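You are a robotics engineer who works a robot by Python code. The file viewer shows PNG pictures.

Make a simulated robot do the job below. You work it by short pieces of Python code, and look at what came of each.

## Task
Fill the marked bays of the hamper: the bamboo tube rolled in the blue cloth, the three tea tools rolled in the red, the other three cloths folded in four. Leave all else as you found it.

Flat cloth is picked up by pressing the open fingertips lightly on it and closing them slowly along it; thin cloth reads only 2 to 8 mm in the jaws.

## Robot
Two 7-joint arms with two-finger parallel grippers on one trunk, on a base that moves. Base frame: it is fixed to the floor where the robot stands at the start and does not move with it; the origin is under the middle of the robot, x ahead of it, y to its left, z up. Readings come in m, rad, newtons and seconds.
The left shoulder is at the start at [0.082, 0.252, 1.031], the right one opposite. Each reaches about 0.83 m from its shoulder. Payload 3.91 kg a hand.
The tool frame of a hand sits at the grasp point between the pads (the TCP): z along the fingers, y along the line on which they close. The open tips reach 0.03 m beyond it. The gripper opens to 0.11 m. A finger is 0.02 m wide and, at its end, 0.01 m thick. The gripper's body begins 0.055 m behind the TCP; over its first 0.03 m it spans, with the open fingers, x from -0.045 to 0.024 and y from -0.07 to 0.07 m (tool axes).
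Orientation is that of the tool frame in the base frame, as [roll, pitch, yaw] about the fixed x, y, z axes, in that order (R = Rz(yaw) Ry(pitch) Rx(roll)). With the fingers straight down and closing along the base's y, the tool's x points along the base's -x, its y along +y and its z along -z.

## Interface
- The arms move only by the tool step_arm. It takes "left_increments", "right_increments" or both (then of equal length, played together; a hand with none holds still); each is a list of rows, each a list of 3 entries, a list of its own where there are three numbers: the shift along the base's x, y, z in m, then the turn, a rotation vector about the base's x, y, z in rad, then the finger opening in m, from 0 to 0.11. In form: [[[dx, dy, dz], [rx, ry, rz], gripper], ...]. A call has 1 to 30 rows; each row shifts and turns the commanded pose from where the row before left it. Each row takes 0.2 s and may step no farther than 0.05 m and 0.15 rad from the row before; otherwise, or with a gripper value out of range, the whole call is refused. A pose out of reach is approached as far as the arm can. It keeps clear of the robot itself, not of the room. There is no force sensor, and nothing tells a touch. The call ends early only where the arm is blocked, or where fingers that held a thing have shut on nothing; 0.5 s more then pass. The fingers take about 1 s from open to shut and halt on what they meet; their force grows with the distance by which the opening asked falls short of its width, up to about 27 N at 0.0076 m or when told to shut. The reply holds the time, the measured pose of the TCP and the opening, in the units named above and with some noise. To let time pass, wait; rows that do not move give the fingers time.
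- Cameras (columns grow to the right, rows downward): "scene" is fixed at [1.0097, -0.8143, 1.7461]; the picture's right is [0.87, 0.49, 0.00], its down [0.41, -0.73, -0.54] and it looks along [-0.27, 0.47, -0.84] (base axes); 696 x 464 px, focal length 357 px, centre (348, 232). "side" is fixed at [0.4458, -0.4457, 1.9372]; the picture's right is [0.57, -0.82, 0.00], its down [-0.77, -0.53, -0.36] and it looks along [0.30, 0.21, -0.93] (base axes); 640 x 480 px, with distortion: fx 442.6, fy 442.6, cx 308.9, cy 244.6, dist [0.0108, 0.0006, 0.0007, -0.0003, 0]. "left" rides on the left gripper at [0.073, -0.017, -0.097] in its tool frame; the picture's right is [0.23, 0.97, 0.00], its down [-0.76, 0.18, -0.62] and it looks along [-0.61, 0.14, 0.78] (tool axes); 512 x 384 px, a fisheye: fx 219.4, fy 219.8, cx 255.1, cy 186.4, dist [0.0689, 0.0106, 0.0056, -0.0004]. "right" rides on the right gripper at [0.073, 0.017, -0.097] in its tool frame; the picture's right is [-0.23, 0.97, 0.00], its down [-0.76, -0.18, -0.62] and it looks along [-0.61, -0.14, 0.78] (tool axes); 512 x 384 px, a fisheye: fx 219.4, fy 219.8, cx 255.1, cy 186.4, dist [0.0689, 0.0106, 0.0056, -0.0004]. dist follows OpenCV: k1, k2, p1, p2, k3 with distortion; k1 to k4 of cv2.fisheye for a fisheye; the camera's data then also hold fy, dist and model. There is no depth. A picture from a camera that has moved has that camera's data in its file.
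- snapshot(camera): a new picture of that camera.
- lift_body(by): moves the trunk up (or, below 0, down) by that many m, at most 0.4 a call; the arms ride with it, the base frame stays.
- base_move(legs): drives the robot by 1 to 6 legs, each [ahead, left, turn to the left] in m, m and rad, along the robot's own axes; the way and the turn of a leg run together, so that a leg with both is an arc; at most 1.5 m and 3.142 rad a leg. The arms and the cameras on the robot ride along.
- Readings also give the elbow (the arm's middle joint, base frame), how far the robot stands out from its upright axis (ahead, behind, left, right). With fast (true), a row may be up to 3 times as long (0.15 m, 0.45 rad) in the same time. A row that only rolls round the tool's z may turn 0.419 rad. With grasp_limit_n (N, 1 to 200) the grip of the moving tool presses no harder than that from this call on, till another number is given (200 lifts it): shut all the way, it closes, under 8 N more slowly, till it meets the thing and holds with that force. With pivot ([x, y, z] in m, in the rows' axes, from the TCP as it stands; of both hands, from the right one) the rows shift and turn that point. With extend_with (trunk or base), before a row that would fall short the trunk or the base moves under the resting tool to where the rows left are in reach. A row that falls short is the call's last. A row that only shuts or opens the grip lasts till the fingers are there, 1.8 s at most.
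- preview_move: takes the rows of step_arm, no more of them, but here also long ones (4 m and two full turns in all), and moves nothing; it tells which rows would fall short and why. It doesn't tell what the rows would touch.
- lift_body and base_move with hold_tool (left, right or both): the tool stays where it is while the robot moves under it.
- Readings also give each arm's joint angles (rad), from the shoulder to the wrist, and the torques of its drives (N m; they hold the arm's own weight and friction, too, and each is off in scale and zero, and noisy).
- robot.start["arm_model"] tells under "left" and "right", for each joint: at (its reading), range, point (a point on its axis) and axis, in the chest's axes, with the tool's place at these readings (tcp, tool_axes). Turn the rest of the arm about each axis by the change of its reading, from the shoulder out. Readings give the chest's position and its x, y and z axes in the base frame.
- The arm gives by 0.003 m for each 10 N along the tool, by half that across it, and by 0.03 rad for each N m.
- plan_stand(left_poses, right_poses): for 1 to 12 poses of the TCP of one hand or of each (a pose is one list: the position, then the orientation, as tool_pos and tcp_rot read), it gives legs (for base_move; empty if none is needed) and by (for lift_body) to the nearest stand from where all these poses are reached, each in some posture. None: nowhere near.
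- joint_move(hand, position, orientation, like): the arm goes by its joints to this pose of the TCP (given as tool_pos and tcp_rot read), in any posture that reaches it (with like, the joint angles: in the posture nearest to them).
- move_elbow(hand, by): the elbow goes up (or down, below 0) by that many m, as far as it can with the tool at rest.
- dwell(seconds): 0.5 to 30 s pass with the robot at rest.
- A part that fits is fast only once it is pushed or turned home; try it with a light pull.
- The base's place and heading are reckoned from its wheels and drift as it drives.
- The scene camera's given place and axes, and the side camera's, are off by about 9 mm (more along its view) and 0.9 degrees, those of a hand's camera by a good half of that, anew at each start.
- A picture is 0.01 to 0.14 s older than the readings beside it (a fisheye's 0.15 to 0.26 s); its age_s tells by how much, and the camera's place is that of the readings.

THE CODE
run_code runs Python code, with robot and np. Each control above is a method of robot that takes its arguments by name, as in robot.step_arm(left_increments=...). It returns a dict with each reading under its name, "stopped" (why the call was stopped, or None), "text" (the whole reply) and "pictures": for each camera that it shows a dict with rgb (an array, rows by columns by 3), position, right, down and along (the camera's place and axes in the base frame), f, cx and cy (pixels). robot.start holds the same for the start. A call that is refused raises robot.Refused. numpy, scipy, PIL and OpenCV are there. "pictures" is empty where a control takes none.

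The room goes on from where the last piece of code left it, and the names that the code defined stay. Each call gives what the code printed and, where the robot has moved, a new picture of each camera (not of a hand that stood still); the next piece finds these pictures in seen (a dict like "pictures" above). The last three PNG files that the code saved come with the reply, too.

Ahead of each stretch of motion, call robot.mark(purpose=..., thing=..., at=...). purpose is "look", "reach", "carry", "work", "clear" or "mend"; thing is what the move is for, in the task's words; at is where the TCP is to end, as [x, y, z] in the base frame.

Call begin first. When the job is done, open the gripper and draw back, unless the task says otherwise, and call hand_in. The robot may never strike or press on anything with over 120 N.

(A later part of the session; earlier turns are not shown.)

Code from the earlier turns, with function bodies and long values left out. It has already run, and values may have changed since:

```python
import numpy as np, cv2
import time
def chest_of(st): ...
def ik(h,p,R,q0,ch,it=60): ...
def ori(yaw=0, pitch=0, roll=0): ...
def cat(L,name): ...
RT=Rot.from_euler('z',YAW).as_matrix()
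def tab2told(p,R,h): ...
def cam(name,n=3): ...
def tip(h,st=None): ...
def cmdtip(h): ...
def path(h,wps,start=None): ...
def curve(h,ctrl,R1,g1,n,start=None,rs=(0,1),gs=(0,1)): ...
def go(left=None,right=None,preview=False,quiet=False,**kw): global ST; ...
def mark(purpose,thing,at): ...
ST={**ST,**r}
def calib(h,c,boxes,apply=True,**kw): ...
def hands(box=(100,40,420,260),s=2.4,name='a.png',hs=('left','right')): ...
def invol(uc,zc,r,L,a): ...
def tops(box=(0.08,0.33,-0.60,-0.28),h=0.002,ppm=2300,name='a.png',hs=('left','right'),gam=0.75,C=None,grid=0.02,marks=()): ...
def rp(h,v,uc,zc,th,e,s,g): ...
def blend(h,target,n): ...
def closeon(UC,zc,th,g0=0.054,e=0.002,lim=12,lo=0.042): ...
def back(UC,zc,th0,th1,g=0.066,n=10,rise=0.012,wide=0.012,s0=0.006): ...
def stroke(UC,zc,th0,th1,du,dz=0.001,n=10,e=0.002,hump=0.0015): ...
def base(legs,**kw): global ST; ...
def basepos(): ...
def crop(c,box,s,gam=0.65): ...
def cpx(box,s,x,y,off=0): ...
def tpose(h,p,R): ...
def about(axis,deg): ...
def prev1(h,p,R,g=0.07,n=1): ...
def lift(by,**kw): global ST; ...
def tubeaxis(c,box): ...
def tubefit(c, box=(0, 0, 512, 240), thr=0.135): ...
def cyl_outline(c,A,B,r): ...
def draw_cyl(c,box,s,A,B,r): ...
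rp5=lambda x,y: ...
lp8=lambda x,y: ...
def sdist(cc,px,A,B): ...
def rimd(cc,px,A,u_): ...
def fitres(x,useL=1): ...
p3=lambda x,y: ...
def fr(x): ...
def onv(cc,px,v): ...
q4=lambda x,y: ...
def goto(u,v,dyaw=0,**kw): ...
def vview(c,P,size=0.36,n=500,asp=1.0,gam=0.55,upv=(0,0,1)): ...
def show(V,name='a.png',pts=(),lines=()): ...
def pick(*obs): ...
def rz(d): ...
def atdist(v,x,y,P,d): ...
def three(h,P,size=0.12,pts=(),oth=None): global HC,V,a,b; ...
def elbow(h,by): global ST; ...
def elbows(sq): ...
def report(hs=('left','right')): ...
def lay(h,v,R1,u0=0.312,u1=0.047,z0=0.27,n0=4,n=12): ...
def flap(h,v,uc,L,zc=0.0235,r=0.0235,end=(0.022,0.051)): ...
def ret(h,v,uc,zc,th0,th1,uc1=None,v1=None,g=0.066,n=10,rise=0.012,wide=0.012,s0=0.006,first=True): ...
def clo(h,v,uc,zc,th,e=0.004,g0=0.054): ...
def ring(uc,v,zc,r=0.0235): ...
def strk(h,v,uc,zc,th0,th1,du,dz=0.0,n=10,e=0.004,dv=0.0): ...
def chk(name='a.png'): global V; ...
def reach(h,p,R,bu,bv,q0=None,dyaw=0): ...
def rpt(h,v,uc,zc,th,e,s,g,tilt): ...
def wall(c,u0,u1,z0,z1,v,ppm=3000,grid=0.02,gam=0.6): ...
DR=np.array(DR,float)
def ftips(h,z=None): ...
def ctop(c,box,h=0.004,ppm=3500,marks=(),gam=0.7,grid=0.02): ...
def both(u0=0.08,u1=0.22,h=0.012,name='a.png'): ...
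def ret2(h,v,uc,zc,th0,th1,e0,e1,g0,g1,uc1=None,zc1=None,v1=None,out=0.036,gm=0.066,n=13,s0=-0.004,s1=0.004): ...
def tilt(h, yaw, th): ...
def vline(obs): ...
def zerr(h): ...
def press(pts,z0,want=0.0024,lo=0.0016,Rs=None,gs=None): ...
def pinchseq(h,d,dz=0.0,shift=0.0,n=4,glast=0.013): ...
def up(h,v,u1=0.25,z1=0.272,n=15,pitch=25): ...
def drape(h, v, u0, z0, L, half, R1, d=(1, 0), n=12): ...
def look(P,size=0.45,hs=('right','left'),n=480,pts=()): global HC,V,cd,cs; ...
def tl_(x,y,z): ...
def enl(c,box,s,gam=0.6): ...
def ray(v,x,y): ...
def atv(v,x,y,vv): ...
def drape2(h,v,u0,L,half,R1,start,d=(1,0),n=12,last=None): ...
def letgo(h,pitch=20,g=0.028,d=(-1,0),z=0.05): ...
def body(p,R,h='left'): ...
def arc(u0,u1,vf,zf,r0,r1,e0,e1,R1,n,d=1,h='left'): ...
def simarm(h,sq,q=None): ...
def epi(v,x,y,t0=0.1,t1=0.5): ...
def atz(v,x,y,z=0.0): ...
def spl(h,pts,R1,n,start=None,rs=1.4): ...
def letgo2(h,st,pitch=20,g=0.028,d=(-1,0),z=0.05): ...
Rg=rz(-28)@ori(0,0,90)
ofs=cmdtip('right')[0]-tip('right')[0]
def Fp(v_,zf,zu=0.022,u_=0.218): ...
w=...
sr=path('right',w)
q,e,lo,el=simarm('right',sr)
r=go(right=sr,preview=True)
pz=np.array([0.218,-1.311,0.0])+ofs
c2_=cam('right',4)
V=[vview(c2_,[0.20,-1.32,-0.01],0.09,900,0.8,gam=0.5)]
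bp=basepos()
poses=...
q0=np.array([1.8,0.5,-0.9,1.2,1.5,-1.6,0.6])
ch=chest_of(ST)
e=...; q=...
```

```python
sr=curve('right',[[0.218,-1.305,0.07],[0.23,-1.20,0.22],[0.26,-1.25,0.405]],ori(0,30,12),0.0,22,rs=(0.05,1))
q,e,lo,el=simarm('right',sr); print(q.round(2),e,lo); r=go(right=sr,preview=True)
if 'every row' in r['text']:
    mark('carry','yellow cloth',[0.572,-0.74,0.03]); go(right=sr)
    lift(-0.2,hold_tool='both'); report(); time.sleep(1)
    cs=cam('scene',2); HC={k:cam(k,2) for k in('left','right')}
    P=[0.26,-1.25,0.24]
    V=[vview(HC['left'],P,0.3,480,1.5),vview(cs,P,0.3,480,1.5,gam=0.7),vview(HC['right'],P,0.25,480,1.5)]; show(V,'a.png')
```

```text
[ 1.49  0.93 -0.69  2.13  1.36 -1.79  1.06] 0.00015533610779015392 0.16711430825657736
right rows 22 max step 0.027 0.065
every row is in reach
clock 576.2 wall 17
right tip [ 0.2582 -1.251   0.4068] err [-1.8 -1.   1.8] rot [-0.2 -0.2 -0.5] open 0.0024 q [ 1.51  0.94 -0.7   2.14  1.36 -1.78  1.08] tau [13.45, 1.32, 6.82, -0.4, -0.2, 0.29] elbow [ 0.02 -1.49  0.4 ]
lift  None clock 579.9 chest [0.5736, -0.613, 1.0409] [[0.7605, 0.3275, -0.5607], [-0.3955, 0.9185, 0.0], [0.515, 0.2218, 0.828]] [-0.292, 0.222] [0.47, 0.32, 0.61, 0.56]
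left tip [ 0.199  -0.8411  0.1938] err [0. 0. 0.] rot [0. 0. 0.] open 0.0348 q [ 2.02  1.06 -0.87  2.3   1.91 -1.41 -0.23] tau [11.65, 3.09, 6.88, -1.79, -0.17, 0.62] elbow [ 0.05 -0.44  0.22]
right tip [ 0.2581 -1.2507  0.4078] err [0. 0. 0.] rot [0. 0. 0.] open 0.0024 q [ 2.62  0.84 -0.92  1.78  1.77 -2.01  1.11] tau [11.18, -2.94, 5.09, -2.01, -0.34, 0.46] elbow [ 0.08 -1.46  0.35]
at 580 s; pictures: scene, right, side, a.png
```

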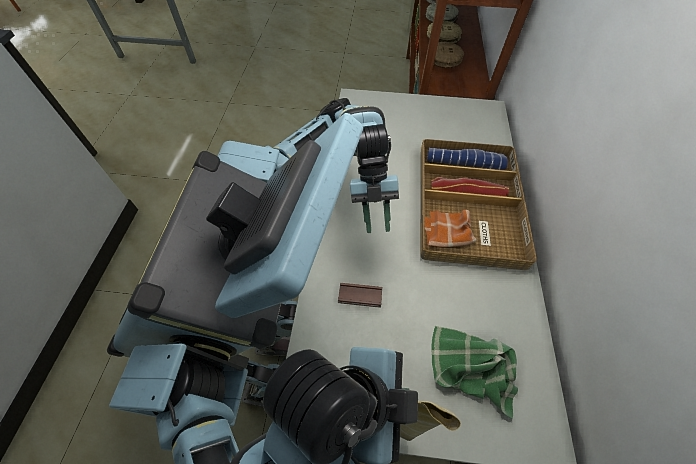

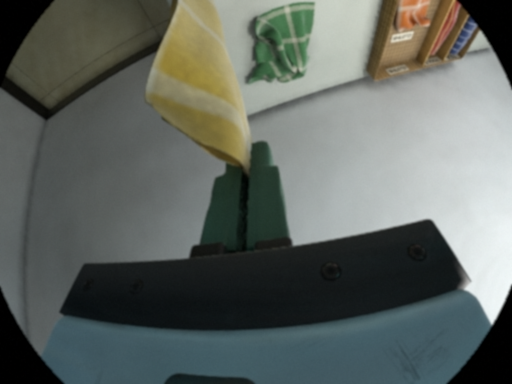

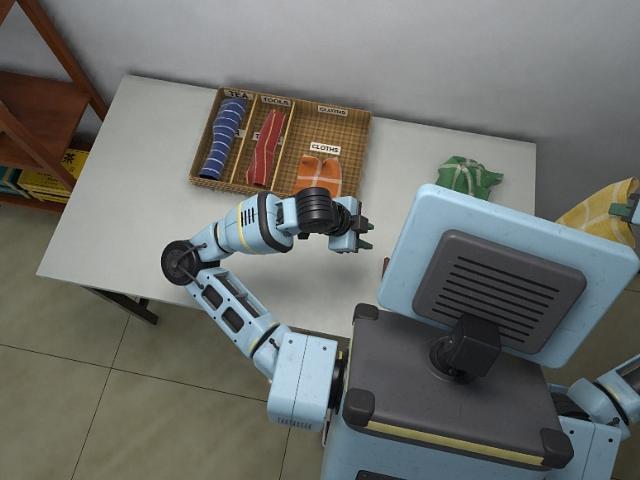

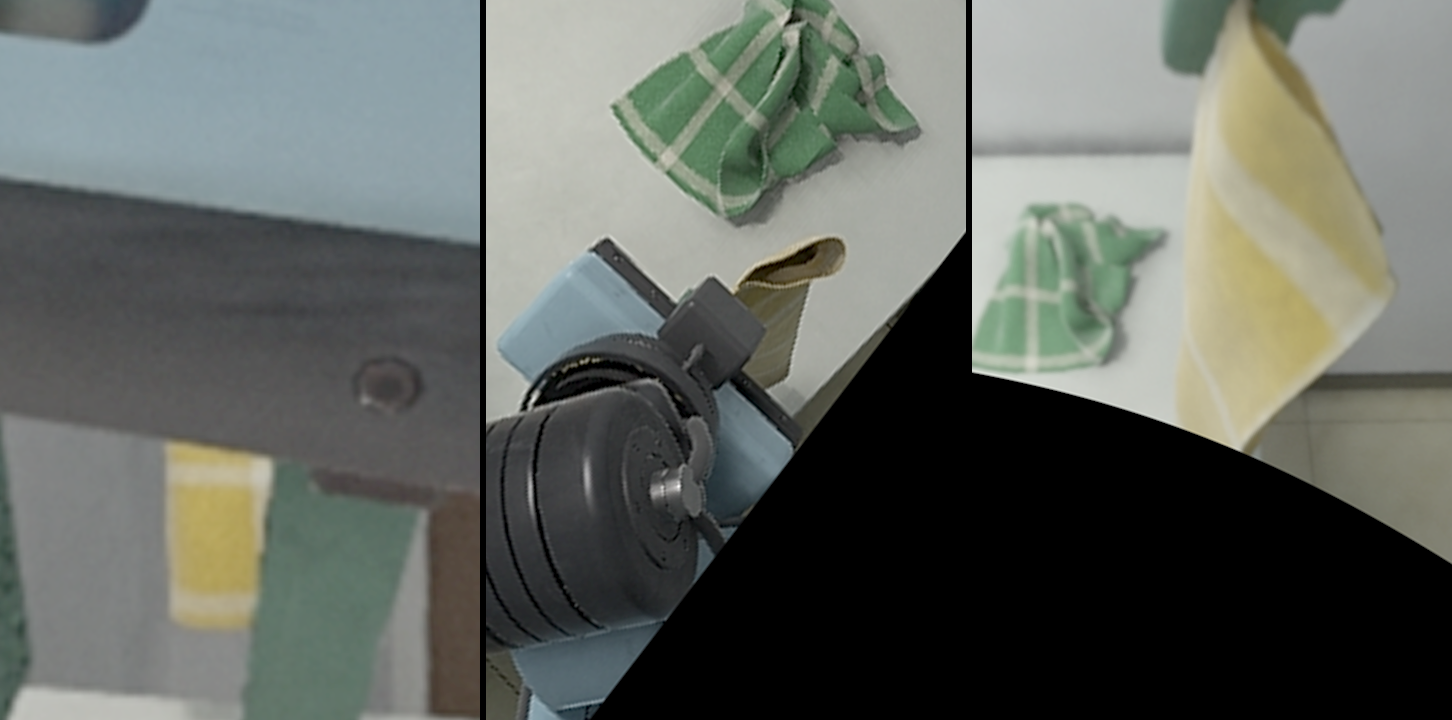

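```python
mark('carry','yellow cloth',[0.572,-0.74,0.03]); goto(-0.168,-0.53); time.sleep(1.5)
print(basepos()); report()
cs=cam('scene',3); cd=cam('side',3); HC={k:cam(k,3) for k in('left','right')}
box=(0.05,0.70,-1.25,-0.28)
cat([ctop(HC['right'],box,0.006,750,grid=0.05),ctop(HC['left'],box,0.006,750,grid=0.05)],'b.png')
pr=tip('right')[0]; P=pr-[0,0,0.17]
V=[vview(cs,P,0.3,480,1.5,gam=0.7),vview(cd,P,0.3,480,1.5,gam=0.7,upv=(1,0,0)),vview(HC['left'],P,0.3,480,1.5)]
show(V,'a.png',pts=[pr])
calib('right',HC['right'],[(0.36,0.52,-1.10,-0.96)],apply=False)
```

```text
base  None clock 584.9 [-0.165 -0.536 -0.009]
[-0.16546322 -0.53640475 -0.00932756]
left tip [ 0.2418 -0.3834  0.1933] err [0. 0. 0.] rot [0. 0. 0.] open 0.0348 q [ 2.02  1.07 -0.87  2.3   1.91 -1.41 -0.23] tau [12.33, 2.18, 7.42, -2.06, -0.05, 0.54] elbow [0.09 0.01 0.22]
right tip [ 0.2985 -0.7943  0.407 ] err [0. 0. 0.] rot [0. 0. 0.] open 0.0024 q [ 2.62  0.84 -0.92  1.78  1.77 -2.01  1.11] tau [11.54, -3.23, 4.86, -2.21, -0.27, 0.37] elbow [ 0.12 -1.    0.35]
right reg [-0.0011  0.0095 -0.002   0.0078  0.0012  0.0129] rms 0.51 4793 -> OFF [0.0008 0.0131 0.0021]
at 587 s; pictures: scene, right, left, side, b.png, a.png
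```

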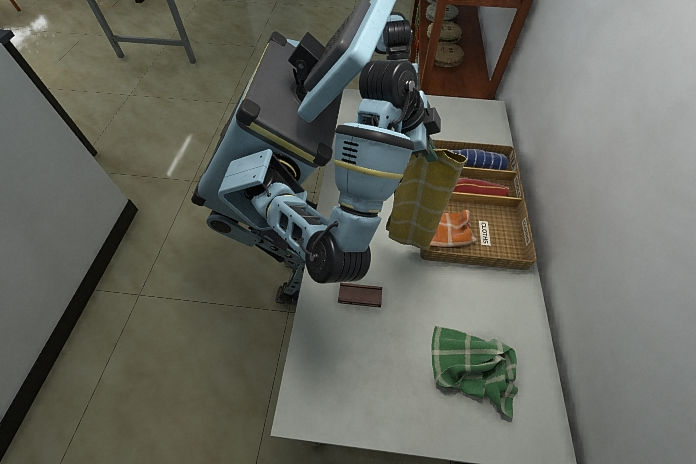

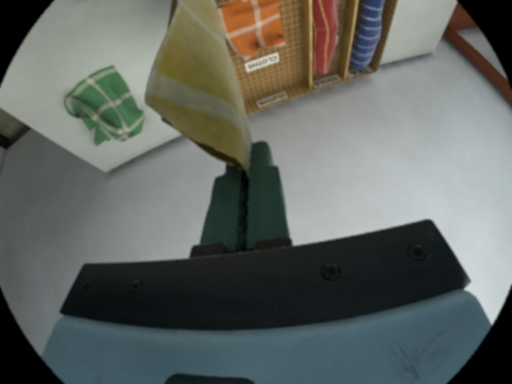

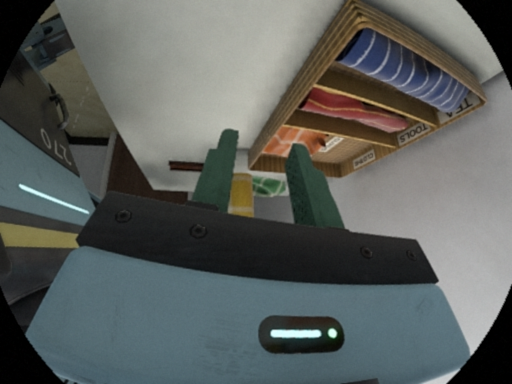

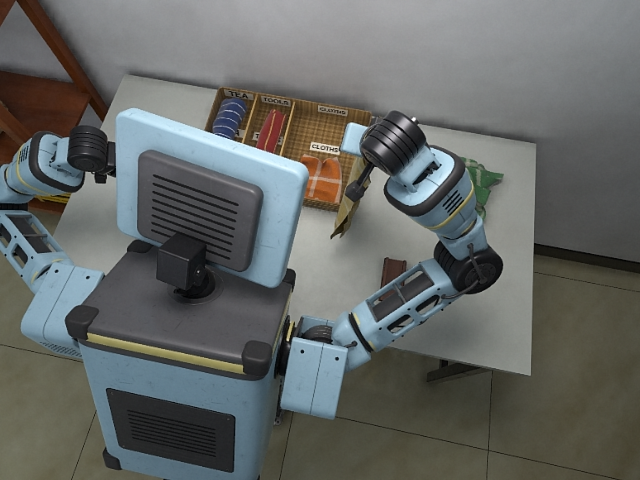

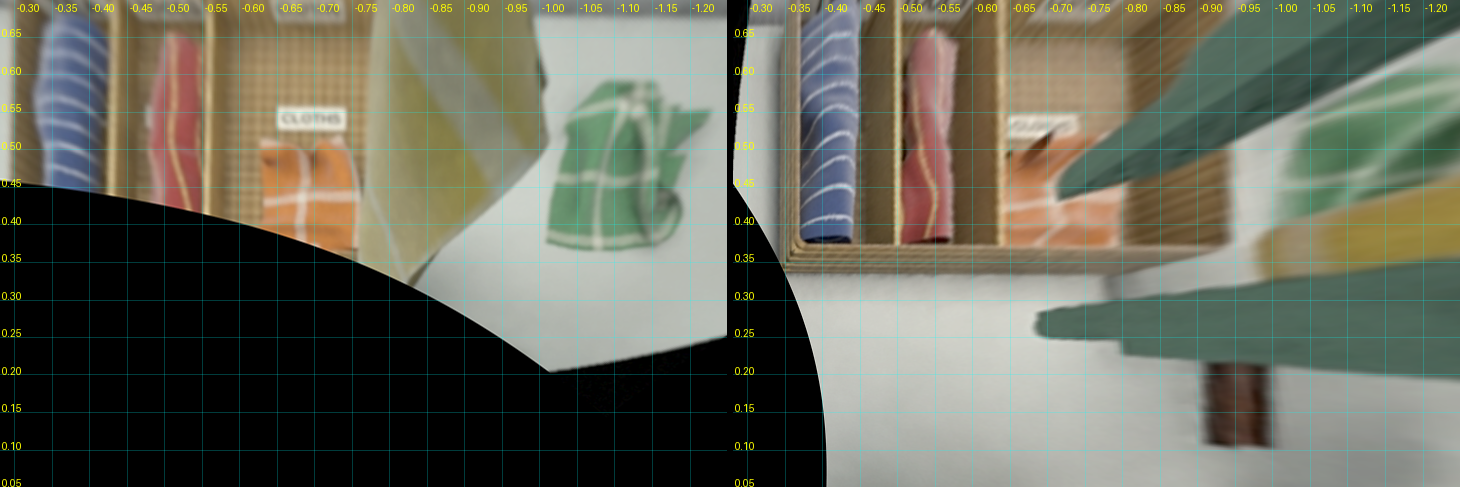

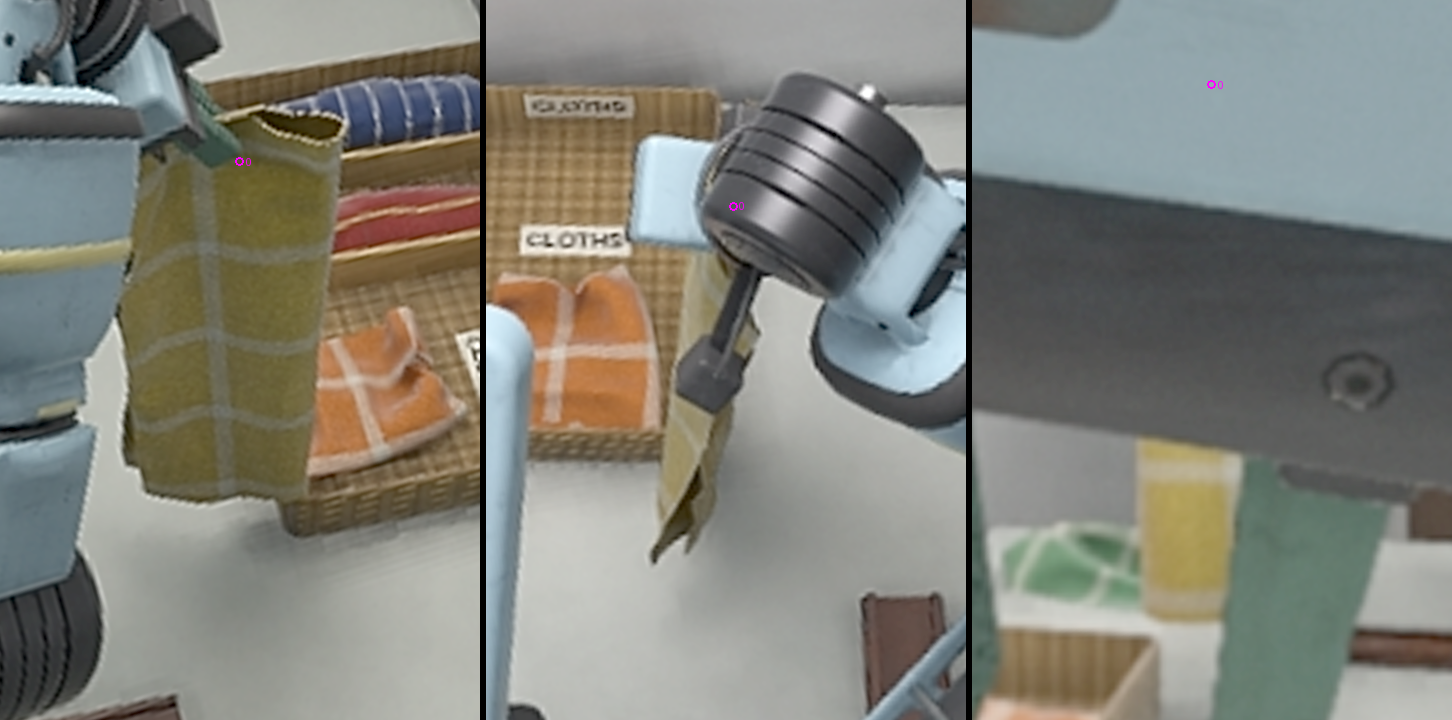

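```python
DR[:2]+=(RT@[0.0,0.013,0])[:2]
cs=cam('scene',5); cd=cam('side',5); HC={k:cam(k,3) for k in('left','right')}
calib('right',HC['right'],[(0.36,0.52,-1.10,-0.96)],apply=False)
pr=tip('right')[0]; print(pr); P=[0.29,-0.78,0.11]
V=[vview(cs,P,0.2,520,1.1,gam=0.7),vview(cd,P,0.2,480,1.19,gam=0.7,upv=(1,0,0)),vview(HC['left'],P,0.2,480,1.19)]
show(V,'a.png',pts=[pr-[0,0,0.315]])
```

```text
right reg [-0.0005  0.0008 -0.0017  0.002   0.0022  0.0095] rms 0.51 4537 -> OFF [0.0014 0.0036 0.0023]
[ 0.29852513 -0.78125049  0.40699964]
at 587 s; pictures: a.png
```

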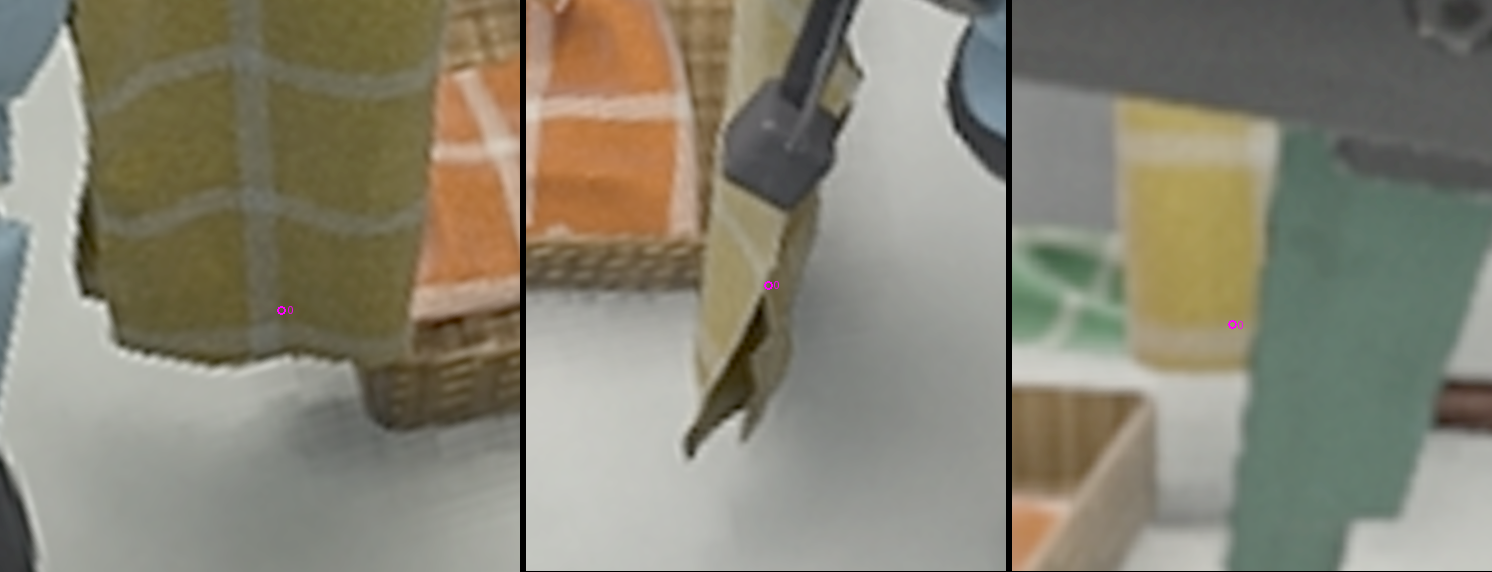

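```python
b1=pick((V[0],83,295),(V[1],688,460)); b2=pick((V[0],117,347),(V[1],744,440)); b3=pick((V[0],408,362),(V[2],1132,362))
print(b1-pr,b2-pr,b3-pr)
```

```text
[ 0.2248 -0.7479  0.0766] [0.0001 0.0001]
[ 0.2348 -0.7716  0.0722] [0.001 0.001]
[ 0.3466 -0.799   0.0669] [0.0004 0.0004]
[-0.07376018  0.03330354 -0.33043144] [-0.06370646  0.00960339 -0.33483439] [ 0.04810504 -0.01774438 -0.34005902]
at 587 s; pictures: none, as the robot has not moved
```

```python
UB=0.58; V0=-0.752
Rb=rz(15)@ori(0,33,10)
sr=curve('right',[[0.40,-0.745,0.425],[0.56,-0.735,0.425],[UB,-0.74,0.43],[UB,V0,0.358]],Rb,0.0,22)
q,e,lo,el=simarm('right',sr); print(q.round(2),e,lo); print(np.array([a_[0] for a_ in sr]).round(3)[::3]); r=go(right=sr,preview=True)
if 'every row' in r['text']:
    mark('carry','yellow cloth',sr[-1][0]); go(right=sr); time.sleep(2)
    cs=cam('scene',4); cd=cam('side',4); HC={k:cam(k,2) for k in('left','right')}
    P=[0.57,-0.74,0.08]
    V=[vview(cs,P,0.26,500,1.3,gam=0.7),vview(cd,P,0.26,500,1.3,gam=0.7,upv=(1,0,0)),vview(HC['left'],P,0.26,500,1.3)]
    show(V,'a.png',pts=[tip('right')[0]-[0,0,0.337]])
```

```text
[ 2.5   0.26 -0.87  0.56  1.2  -1.67  0.07] 0.001876412182012048 0.3527034640043414
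[[ 0.308 -0.778  0.409]
 [ 0.339 -0.769  0.413]
 [ 0.383 -0.759  0.417]
 [ 0.438 -0.75   0.421]
 [ 0.497 -0.744  0.421]
 [ 0.55  -0.742  0.415]
 [ 0.577 -0.747  0.388]
 [ 0.58  -0.752  0.358]]
right rows 22 max step 0.020 0.012
every row is in reach
clock 591.6 wall 12
right tip [ 0.5801 -0.7525  0.3576] err [ 0.1 -0.5 -0.4] rot [0.2 0.1 0.1] open 0.0024 q [ 2.56  0.3  -1.13  0.55  1.44 -1.6   0.09] tau [20.26, -1.12, 4.15, 2.41, 0.25, 0.56] elbow [ 0.21 -0.84  0.37]
at 592 s; pictures: scene, right, side, a.png
```

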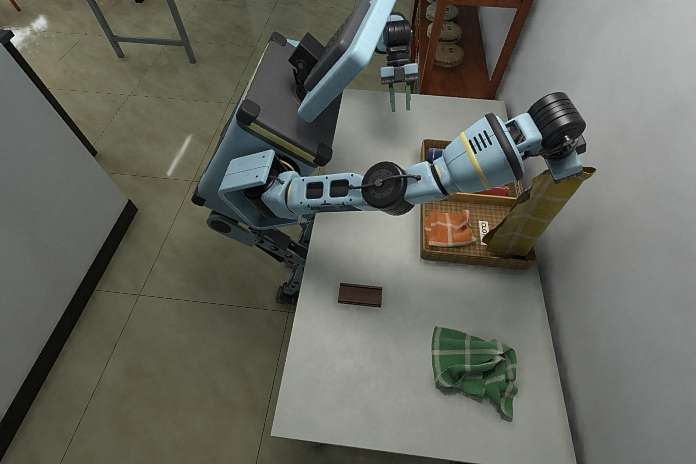

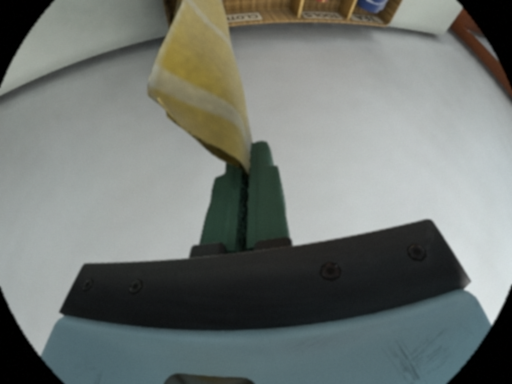

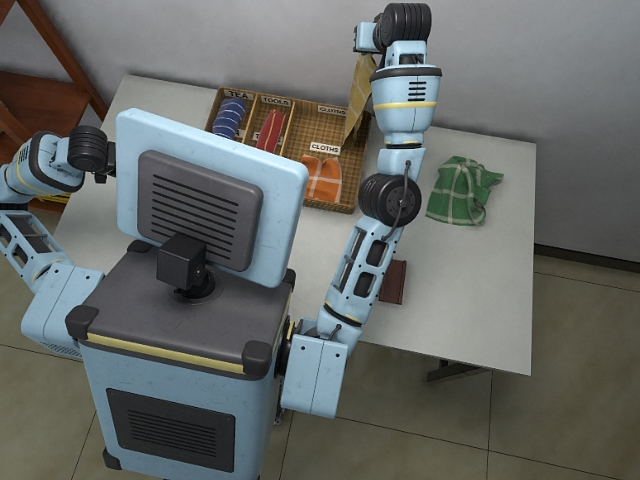

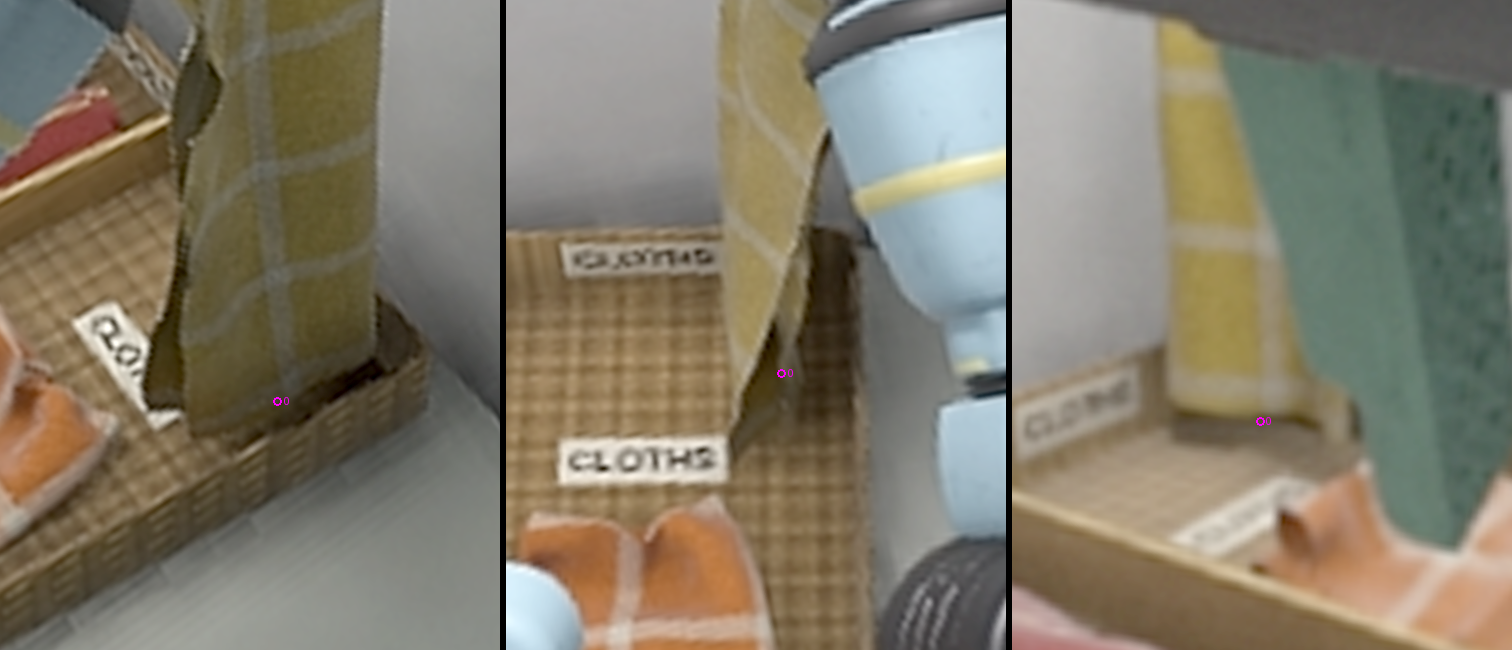

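```python
P=[0.57,-0.745,0.03]
V=[vview(cs,P,0.17,500,1.1,gam=0.7),vview(cd,P,0.17,500,1.1,gam=0.7,upv=(1,0,0)),vview(HC['left'],P,0.17,500,1.1)]
show(V,'a.png',lines=[[[0.5,-0.785,0.005],[0.648,-0.785,0.005],[0.648,-0.6,0.005]]])
```

```text
at 592 s; pictures: a.png
```

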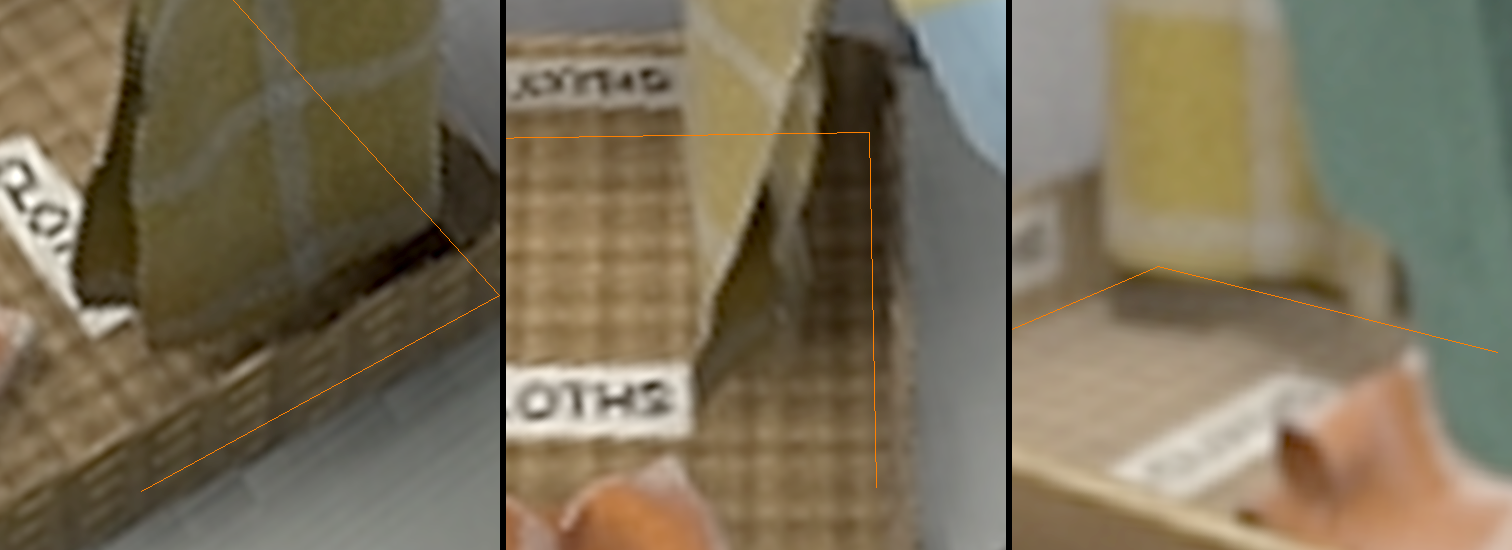

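```python
b1=pick((V[0],80,305),(V[1],698,402)); b2=pick((V[0],150,347),(V[1],785,335)); b3=pick((V[0],440,225),(V[2],1108,262))
```

```text
[ 0.5144 -0.7265  0.0348] [0.0011 0.0011]
[ 0.5258 -0.7578  0.0468] [0.0071 0.0071]
[ 0.645  -0.7536  0.0156] [0.0012 0.0012]
at 592 s; pictures: none, as the robot has not moved
```

```python
UB=0.572; V0=-0.766
sr=path('right',[([UB,V0,0.348],rz(24)@ori(0,28,8),0.0,5),(None,None,0.0,2)])
prof=[(0.02,0.332),(0.06,0.311),(0.11,0.283),(0.153,0.242),(0.174,0.203),(0.172,0.172)]
sr+=spl('right',[[UB,V0+x_,z_] for x_,z_ in prof],ori(0,27,5),18,start=sr[-1],rs=1.3)
q,e,lo,el=simarm('right',sr); print(q.round(2),e,lo); r=go(right=sr,preview=True)
if 'every row' in r['text']:
    mark('work','yellow cloth',sr[-1][0]); go(right=sr)
    cs=cam('scene',4); cd=cam('side',4); HC={k:cam(k,2) for k in('right',)}
    box=(0.46,0.68,-0.80,-0.54)
    cat([ctop(c_,box,0.008,1900) for c_ in(HC['right'],cs,cd)],'b.png')
    P=[0.57,-0.66,0.06]
    V=[vview(cs,P,0.26,500,1.1,gam=0.7),vview(cd,P,0.26,500,1.1,gam=0.7,upv=(1,0,0)),vview(HC['right'],P,0.26,500,1.1)]; show(V,'a.png')
```

```text
[ 2.43 -0.39 -1.42  0.04  1.47 -1.38  0.15] 0.14621605130682103 0.31368616129213955
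right rows 25 max step 0.018 0.039
right hand would fall short: row 5 (row 5: the arm is stretched; short by 0.003 m and 0.035 rad; another posture of the arm reaches the last pose; with extend_with the robot looks for a place from which the rows are in reach)
at 592 s; pictures: scene, side
```

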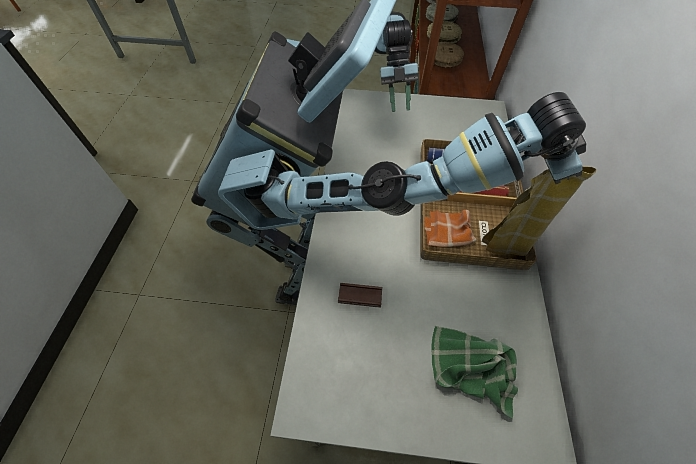

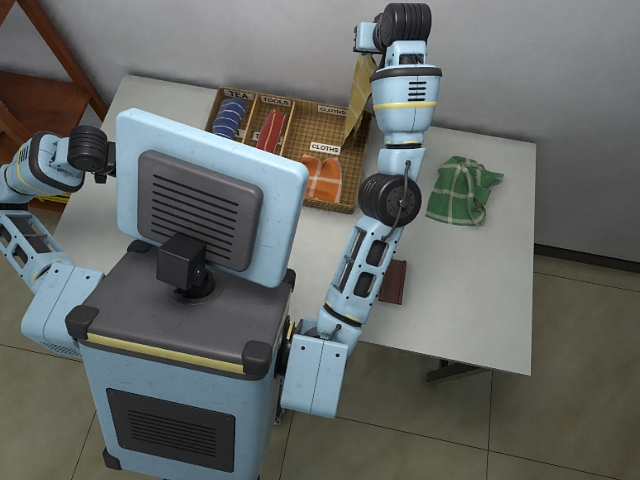

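```python
for R1_,R2_ in[(ori(24,30,12),ori(0,30,5)),(ori(24,32,15),ori(0,31,5)),(ori(24,29,18),ori(0,29,8))]:
    sr=path('right',[([UB,V0,0.348],R1_,0.0,5),(None,None,0.0,2)])
    sr+=spl('right',[[UB,V0+x_,z_] for x_,z_ in prof],R2_,18,start=sr[-1],rs=1.3)
    y_=R1_[:,1]; print('plane yaw',np.degrees(np.arctan2(-y_[0],y_[1])).round(1),'x axis z',R1_[2,0].round(2), 'now',cmdtip('right')[1][:,1].round(2),cmdtip('right')[1][2,0].round(2))
    q,e,lo,el=simarm('right',sr); print(q.round(2),e,lo); r=go(right=sr,preview=True)
```

```text
plane yaw 20.6 x axis z -0.53 now [-0.25  0.95  0.17] -0.54
[ 2.27  0.2  -1.32  1.08  1.19 -1.45  0.87] 0.00019488417919752218 0.2721899102091625
right rows 25 max step 0.018 0.042
every row is in reach
plane yaw 20.2 x axis z -0.57 now [-0.25  0.95  0.17] -0.54
[ 2.27  0.21 -1.33  1.1   1.18 -1.44  0.88] 0.00019754917964251897 0.27116417133203474
right rows 25 max step 0.018 0.035
every row is in reach
plane yaw 20.9 x axis z -0.55 now [-0.25  0.95  0.17] -0.54
[ 2.26  0.22 -1.3   1.07  1.22 -1.43  0.86] 0.00019695505149842202 0.26956960016975295
right rows 25 max step 0.018 0.027
every row is in reach
at 592 s; pictures: scene, side
```

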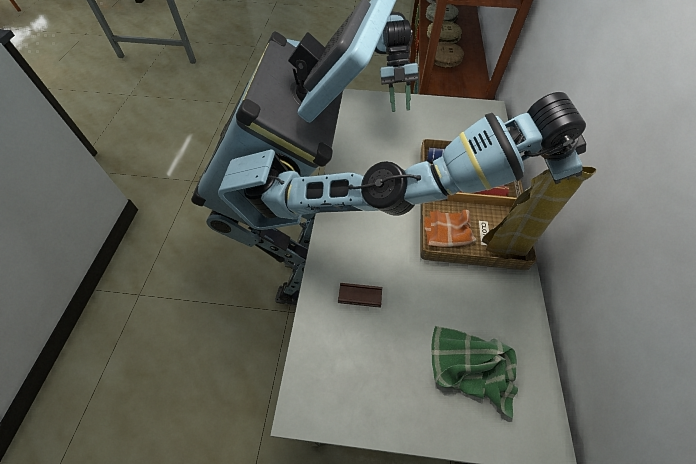

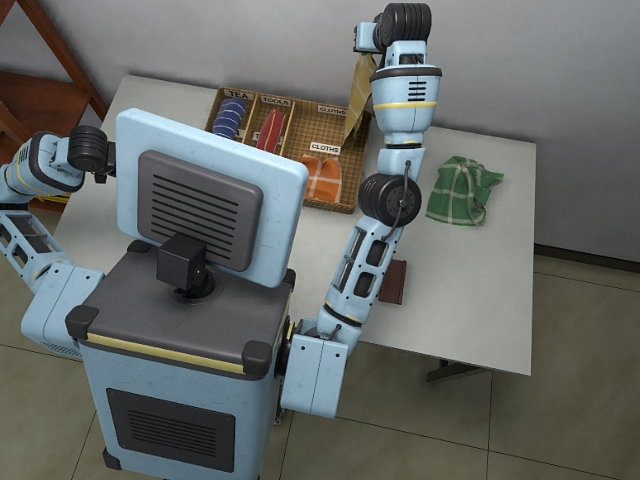

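```python
for R1_,R2_ in[(ori(28,29,5),ori(0,28,3)),(ori(27,30,8),ori(0,29,4)),(ori(24,30,12),ori(0,30,5))]:
    sr=path('right',[([UB,V0,0.348],R1_,0.0,5),(None,None,0.0,2)])
    sr+=spl('right',[[UB,V0+x_,z_] for x_,z_ in prof],R2_,18,start=sr[-1],rs=1.3)
    r=go(right=sr,preview=True)
    if 'every row' in r['text'] and simarm('right',sr)[1]<0.002: print(R1_[2,0]); break
mark('work','yellow cloth',sr[-1][0]); go(right=sr)
cs=cam('scene',4); cd=cam('side',4); HC={k:cam(k,2) for k in('right',)}
box=(0.46,0.68,-0.80,-0.54)
cat([ctop(c_,box,0.008,1900) for c_ in(HC['right'],cs,cd)],'b.png')
P=[0.57,-0.66,0.06]
V=[vview(cs,P,0.26,500,1.1,gam=0.7),vview(cd,P,0.26,500,1.1,gam=0.7,upv=(1,0,0)),vview(HC['right'],P,0.26,500,1.1)]; show(V,'a.png')
```

```text
right rows 25 max step 0.018 0.075
every row is in reach
-0.4673497267508025
clock 597.6 wall 15
right tip [ 0.5715 -0.5943  0.1715] err [-0.5 -0.3 -0.5] rot [-0.1  0.1 -0.2] open 0.0024 q [ 2.29  0.17 -1.33  1.01  1.2  -1.49  0.83] tau [20.92, 0.65, 6.66, 0.97, -0.3, 0.32] elbow [ 0.24 -0.8   0.28]
at 598 s; pictures: scene, right, side, b.png, a.png
```

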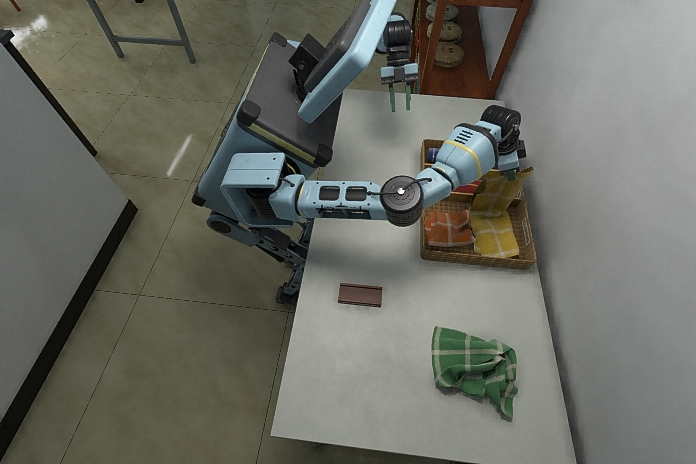

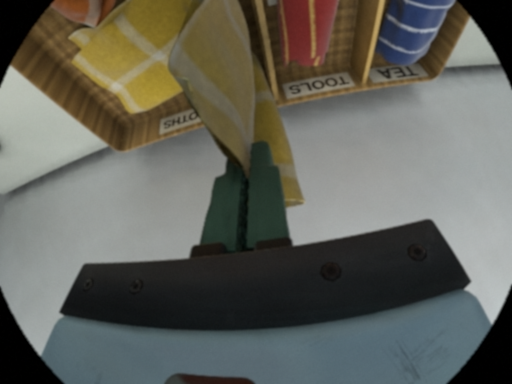

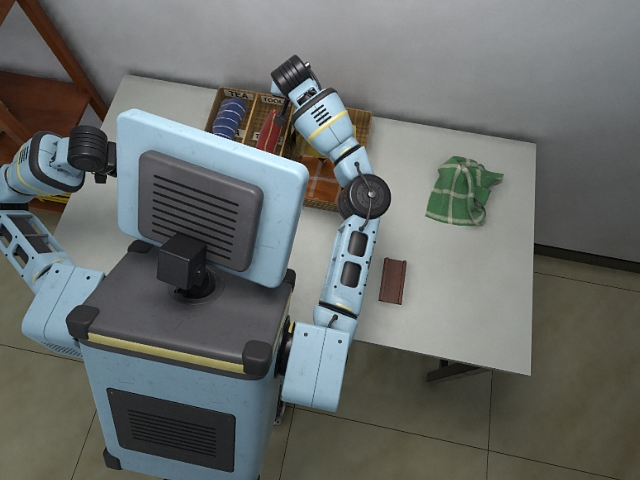

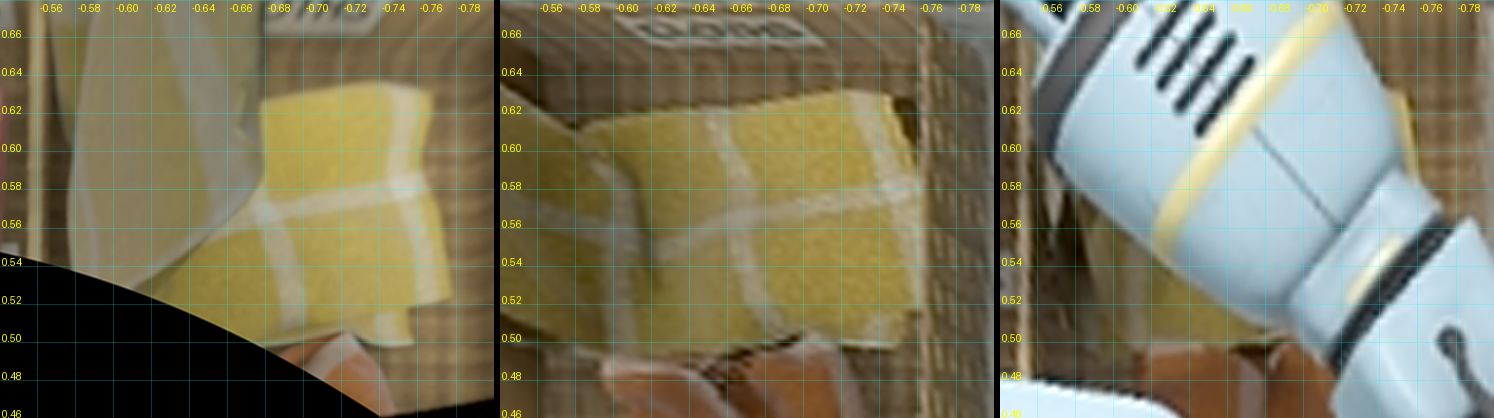

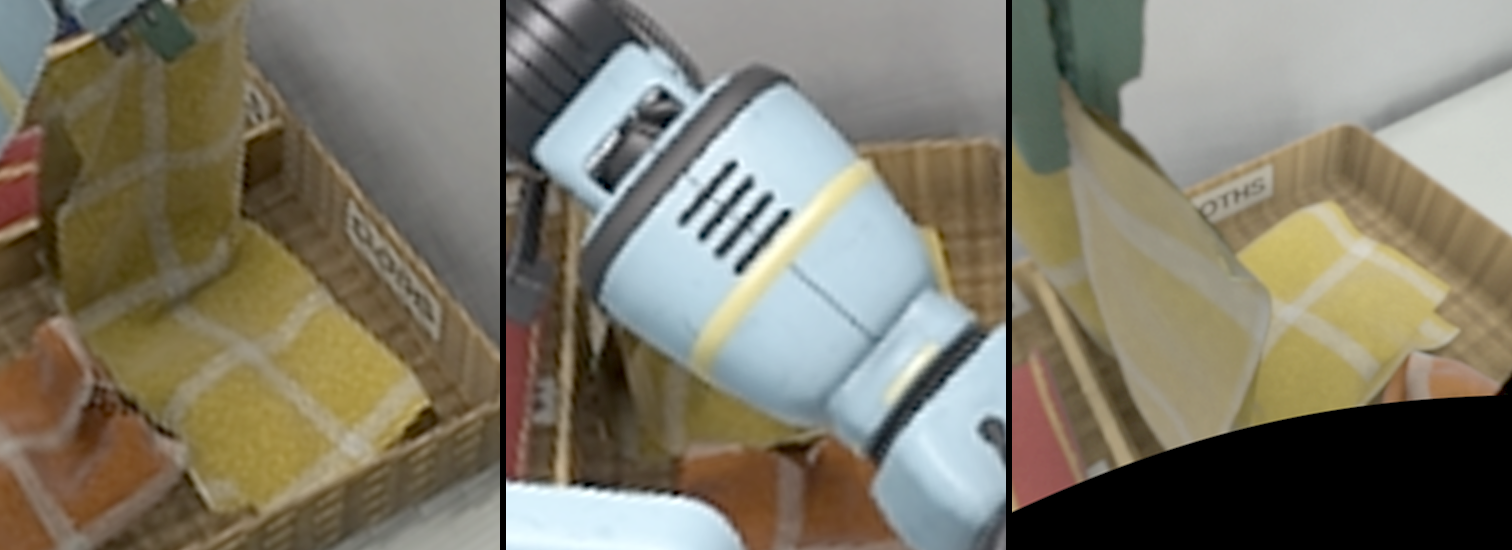

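```python
sr=spl('right',[[0.562,-0.635,0.155],[0.54,-0.68,0.122],[0.518,-0.712,0.078]],ori(-10,28,38),12,rs=1.0)
print([round(float(body(p_,R_,'right')[:,2].min()),3) for p_,R_,g_ in sr][-3:]); q,e,lo,el=simarm('right',sr); print(q.round(2),e,lo); r=go(right=sr,preview=True)
if 'every row' in r['text']:
    go(right=sr)
    cs=cam('scene',4); cd=cam('side',4); HC={k:cam(k,2) for k in('right',)}
    P=[0.55,-0.68,0.035]
    V=[vview(cs,P,0.22,500,1.1,gam=0.7),vview(cd,P,0.22,500,1.1,gam=0.7,upv=(1,0,0)),vview(HC['right'],P,0.22,500,1.1)]; show(V,'a.png')
```

```text
[0.11, 0.097, 0.084]
[ 1.81  0.78 -1.04  1.56  1.47 -1.05  0.99] 5.5854836517637775e-06 0.15420480600409725
right rows 12 max step 0.018 0.059
every row is in reach
clock 600.8 wall 10
right tip [ 0.5172 -0.7129  0.0778] err [-0.8 -0.9 -0.2] rot [ 0.1  0.2 -0.1] open 0.0024 q [ 1.8   0.78 -1.02  1.56  1.46 -1.06  0.99] tau [17.35, 1.83, 8.82, 2.25, 0.25, 0.74] elbow [ 0.15 -0.99  0.15]
at 601 s; pictures: scene, right, side, a.png
```

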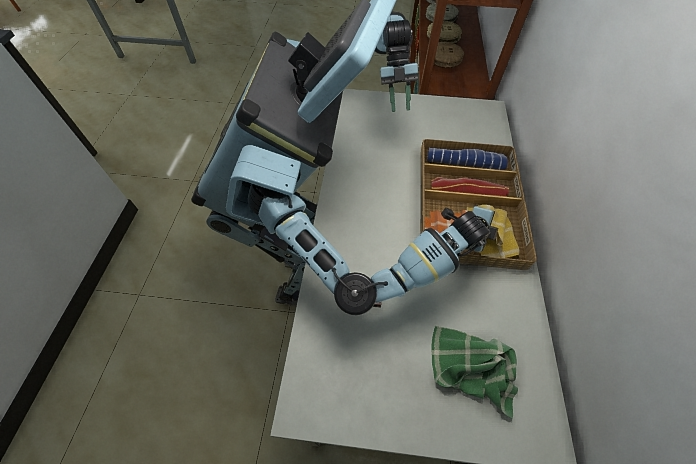

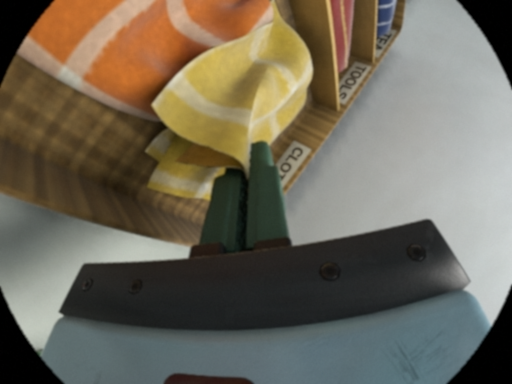

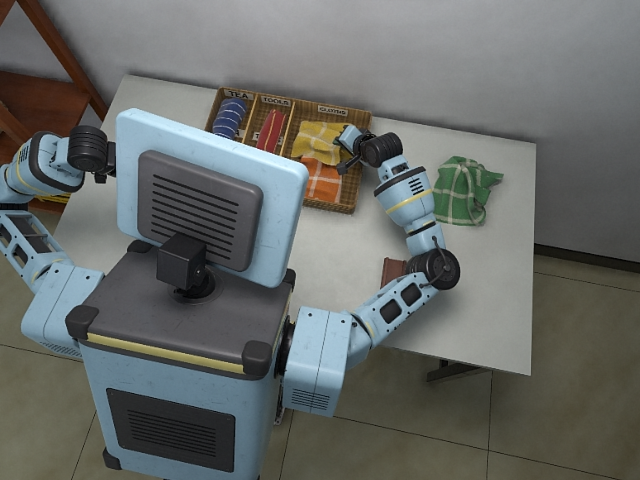

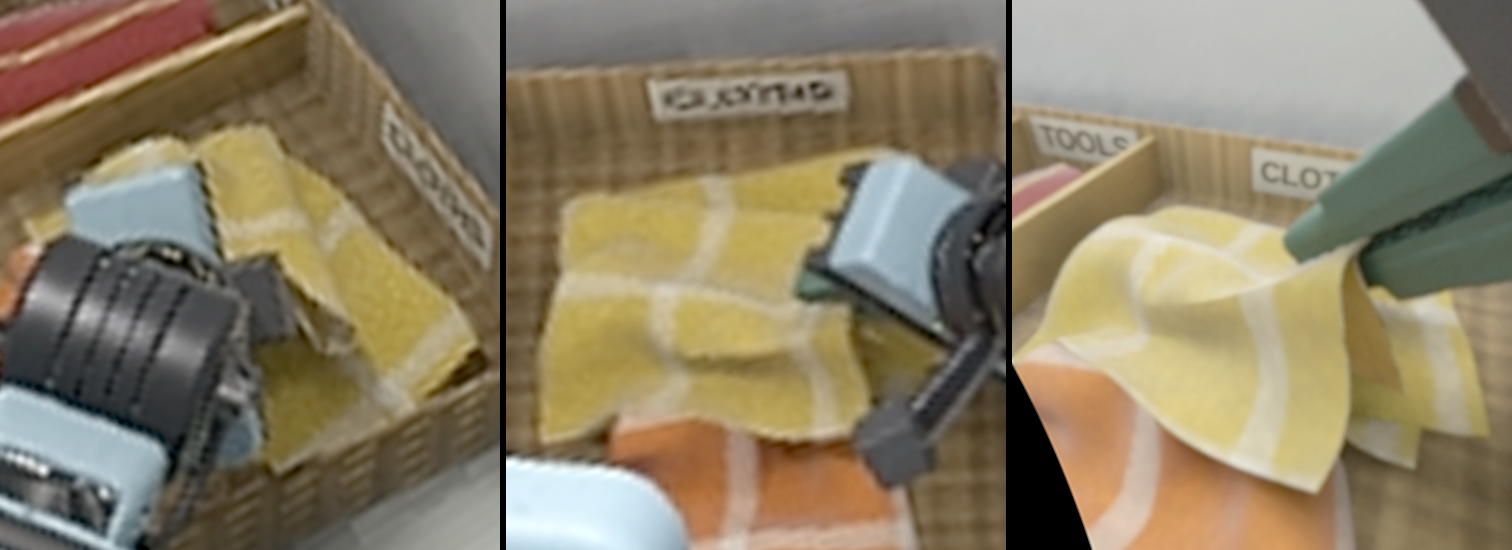

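```python
sr=path('right',[([0.515,-0.722,0.054],ori(-5,28,32),0.0,3),([0.54,-0.728,0.041],ori(0,27,27),0.0,3),([0.564,-0.731,0.032],ori(0,26,25),0.0,3)])
print([round(float(body(p_,R_,'right')[:,2].min()),3) for p_,R_,g_ in sr]); q,e,lo,el=simarm('right',sr); print(q.round(2),e,lo)
go(right=sr)
cs=cam('scene',4); cd=cam('side',4); HC={k:cam(k,2) for k in('right',)}
P=[0.56,-0.68,0.025]
V=[vview(cs,P,0.22,500,1.1,gam=0.7),vview(cd,P,0.22,500,1.1,gam=0.7,upv=(1,0,0)),vview(HC['right'],P,0.22,500,1.1)]; show(V,'a.png')
cat([ctop(c_,box,0.015,1900) for c_ in(HC['right'],cs,cd)],'b.png')
```

```text
[0.079, 0.075, 0.07, 0.069, 0.068, 0.067, 0.065, 0.064, 0.062]
[ 1.88  0.63 -1.13  1.28  1.36 -1.14  0.65] 0.00018202551292960262 0.15270823862868943
clock 603.1 wall 7
right tip [ 0.5636 -0.7315  0.0321] err [-0.4 -0.5  0.1] rot [-0.1 -0.1  0. ] open 0.0024 q [ 1.88  0.64 -1.14  1.28  1.37 -1.13  0.65] tau [19.15, 1.61, 8.03, 2.74, 0.05, 0.65] elbow [ 0.18 -0.95  0.16]
at 603 s; pictures: scene, right, side, a.png, b.png
```

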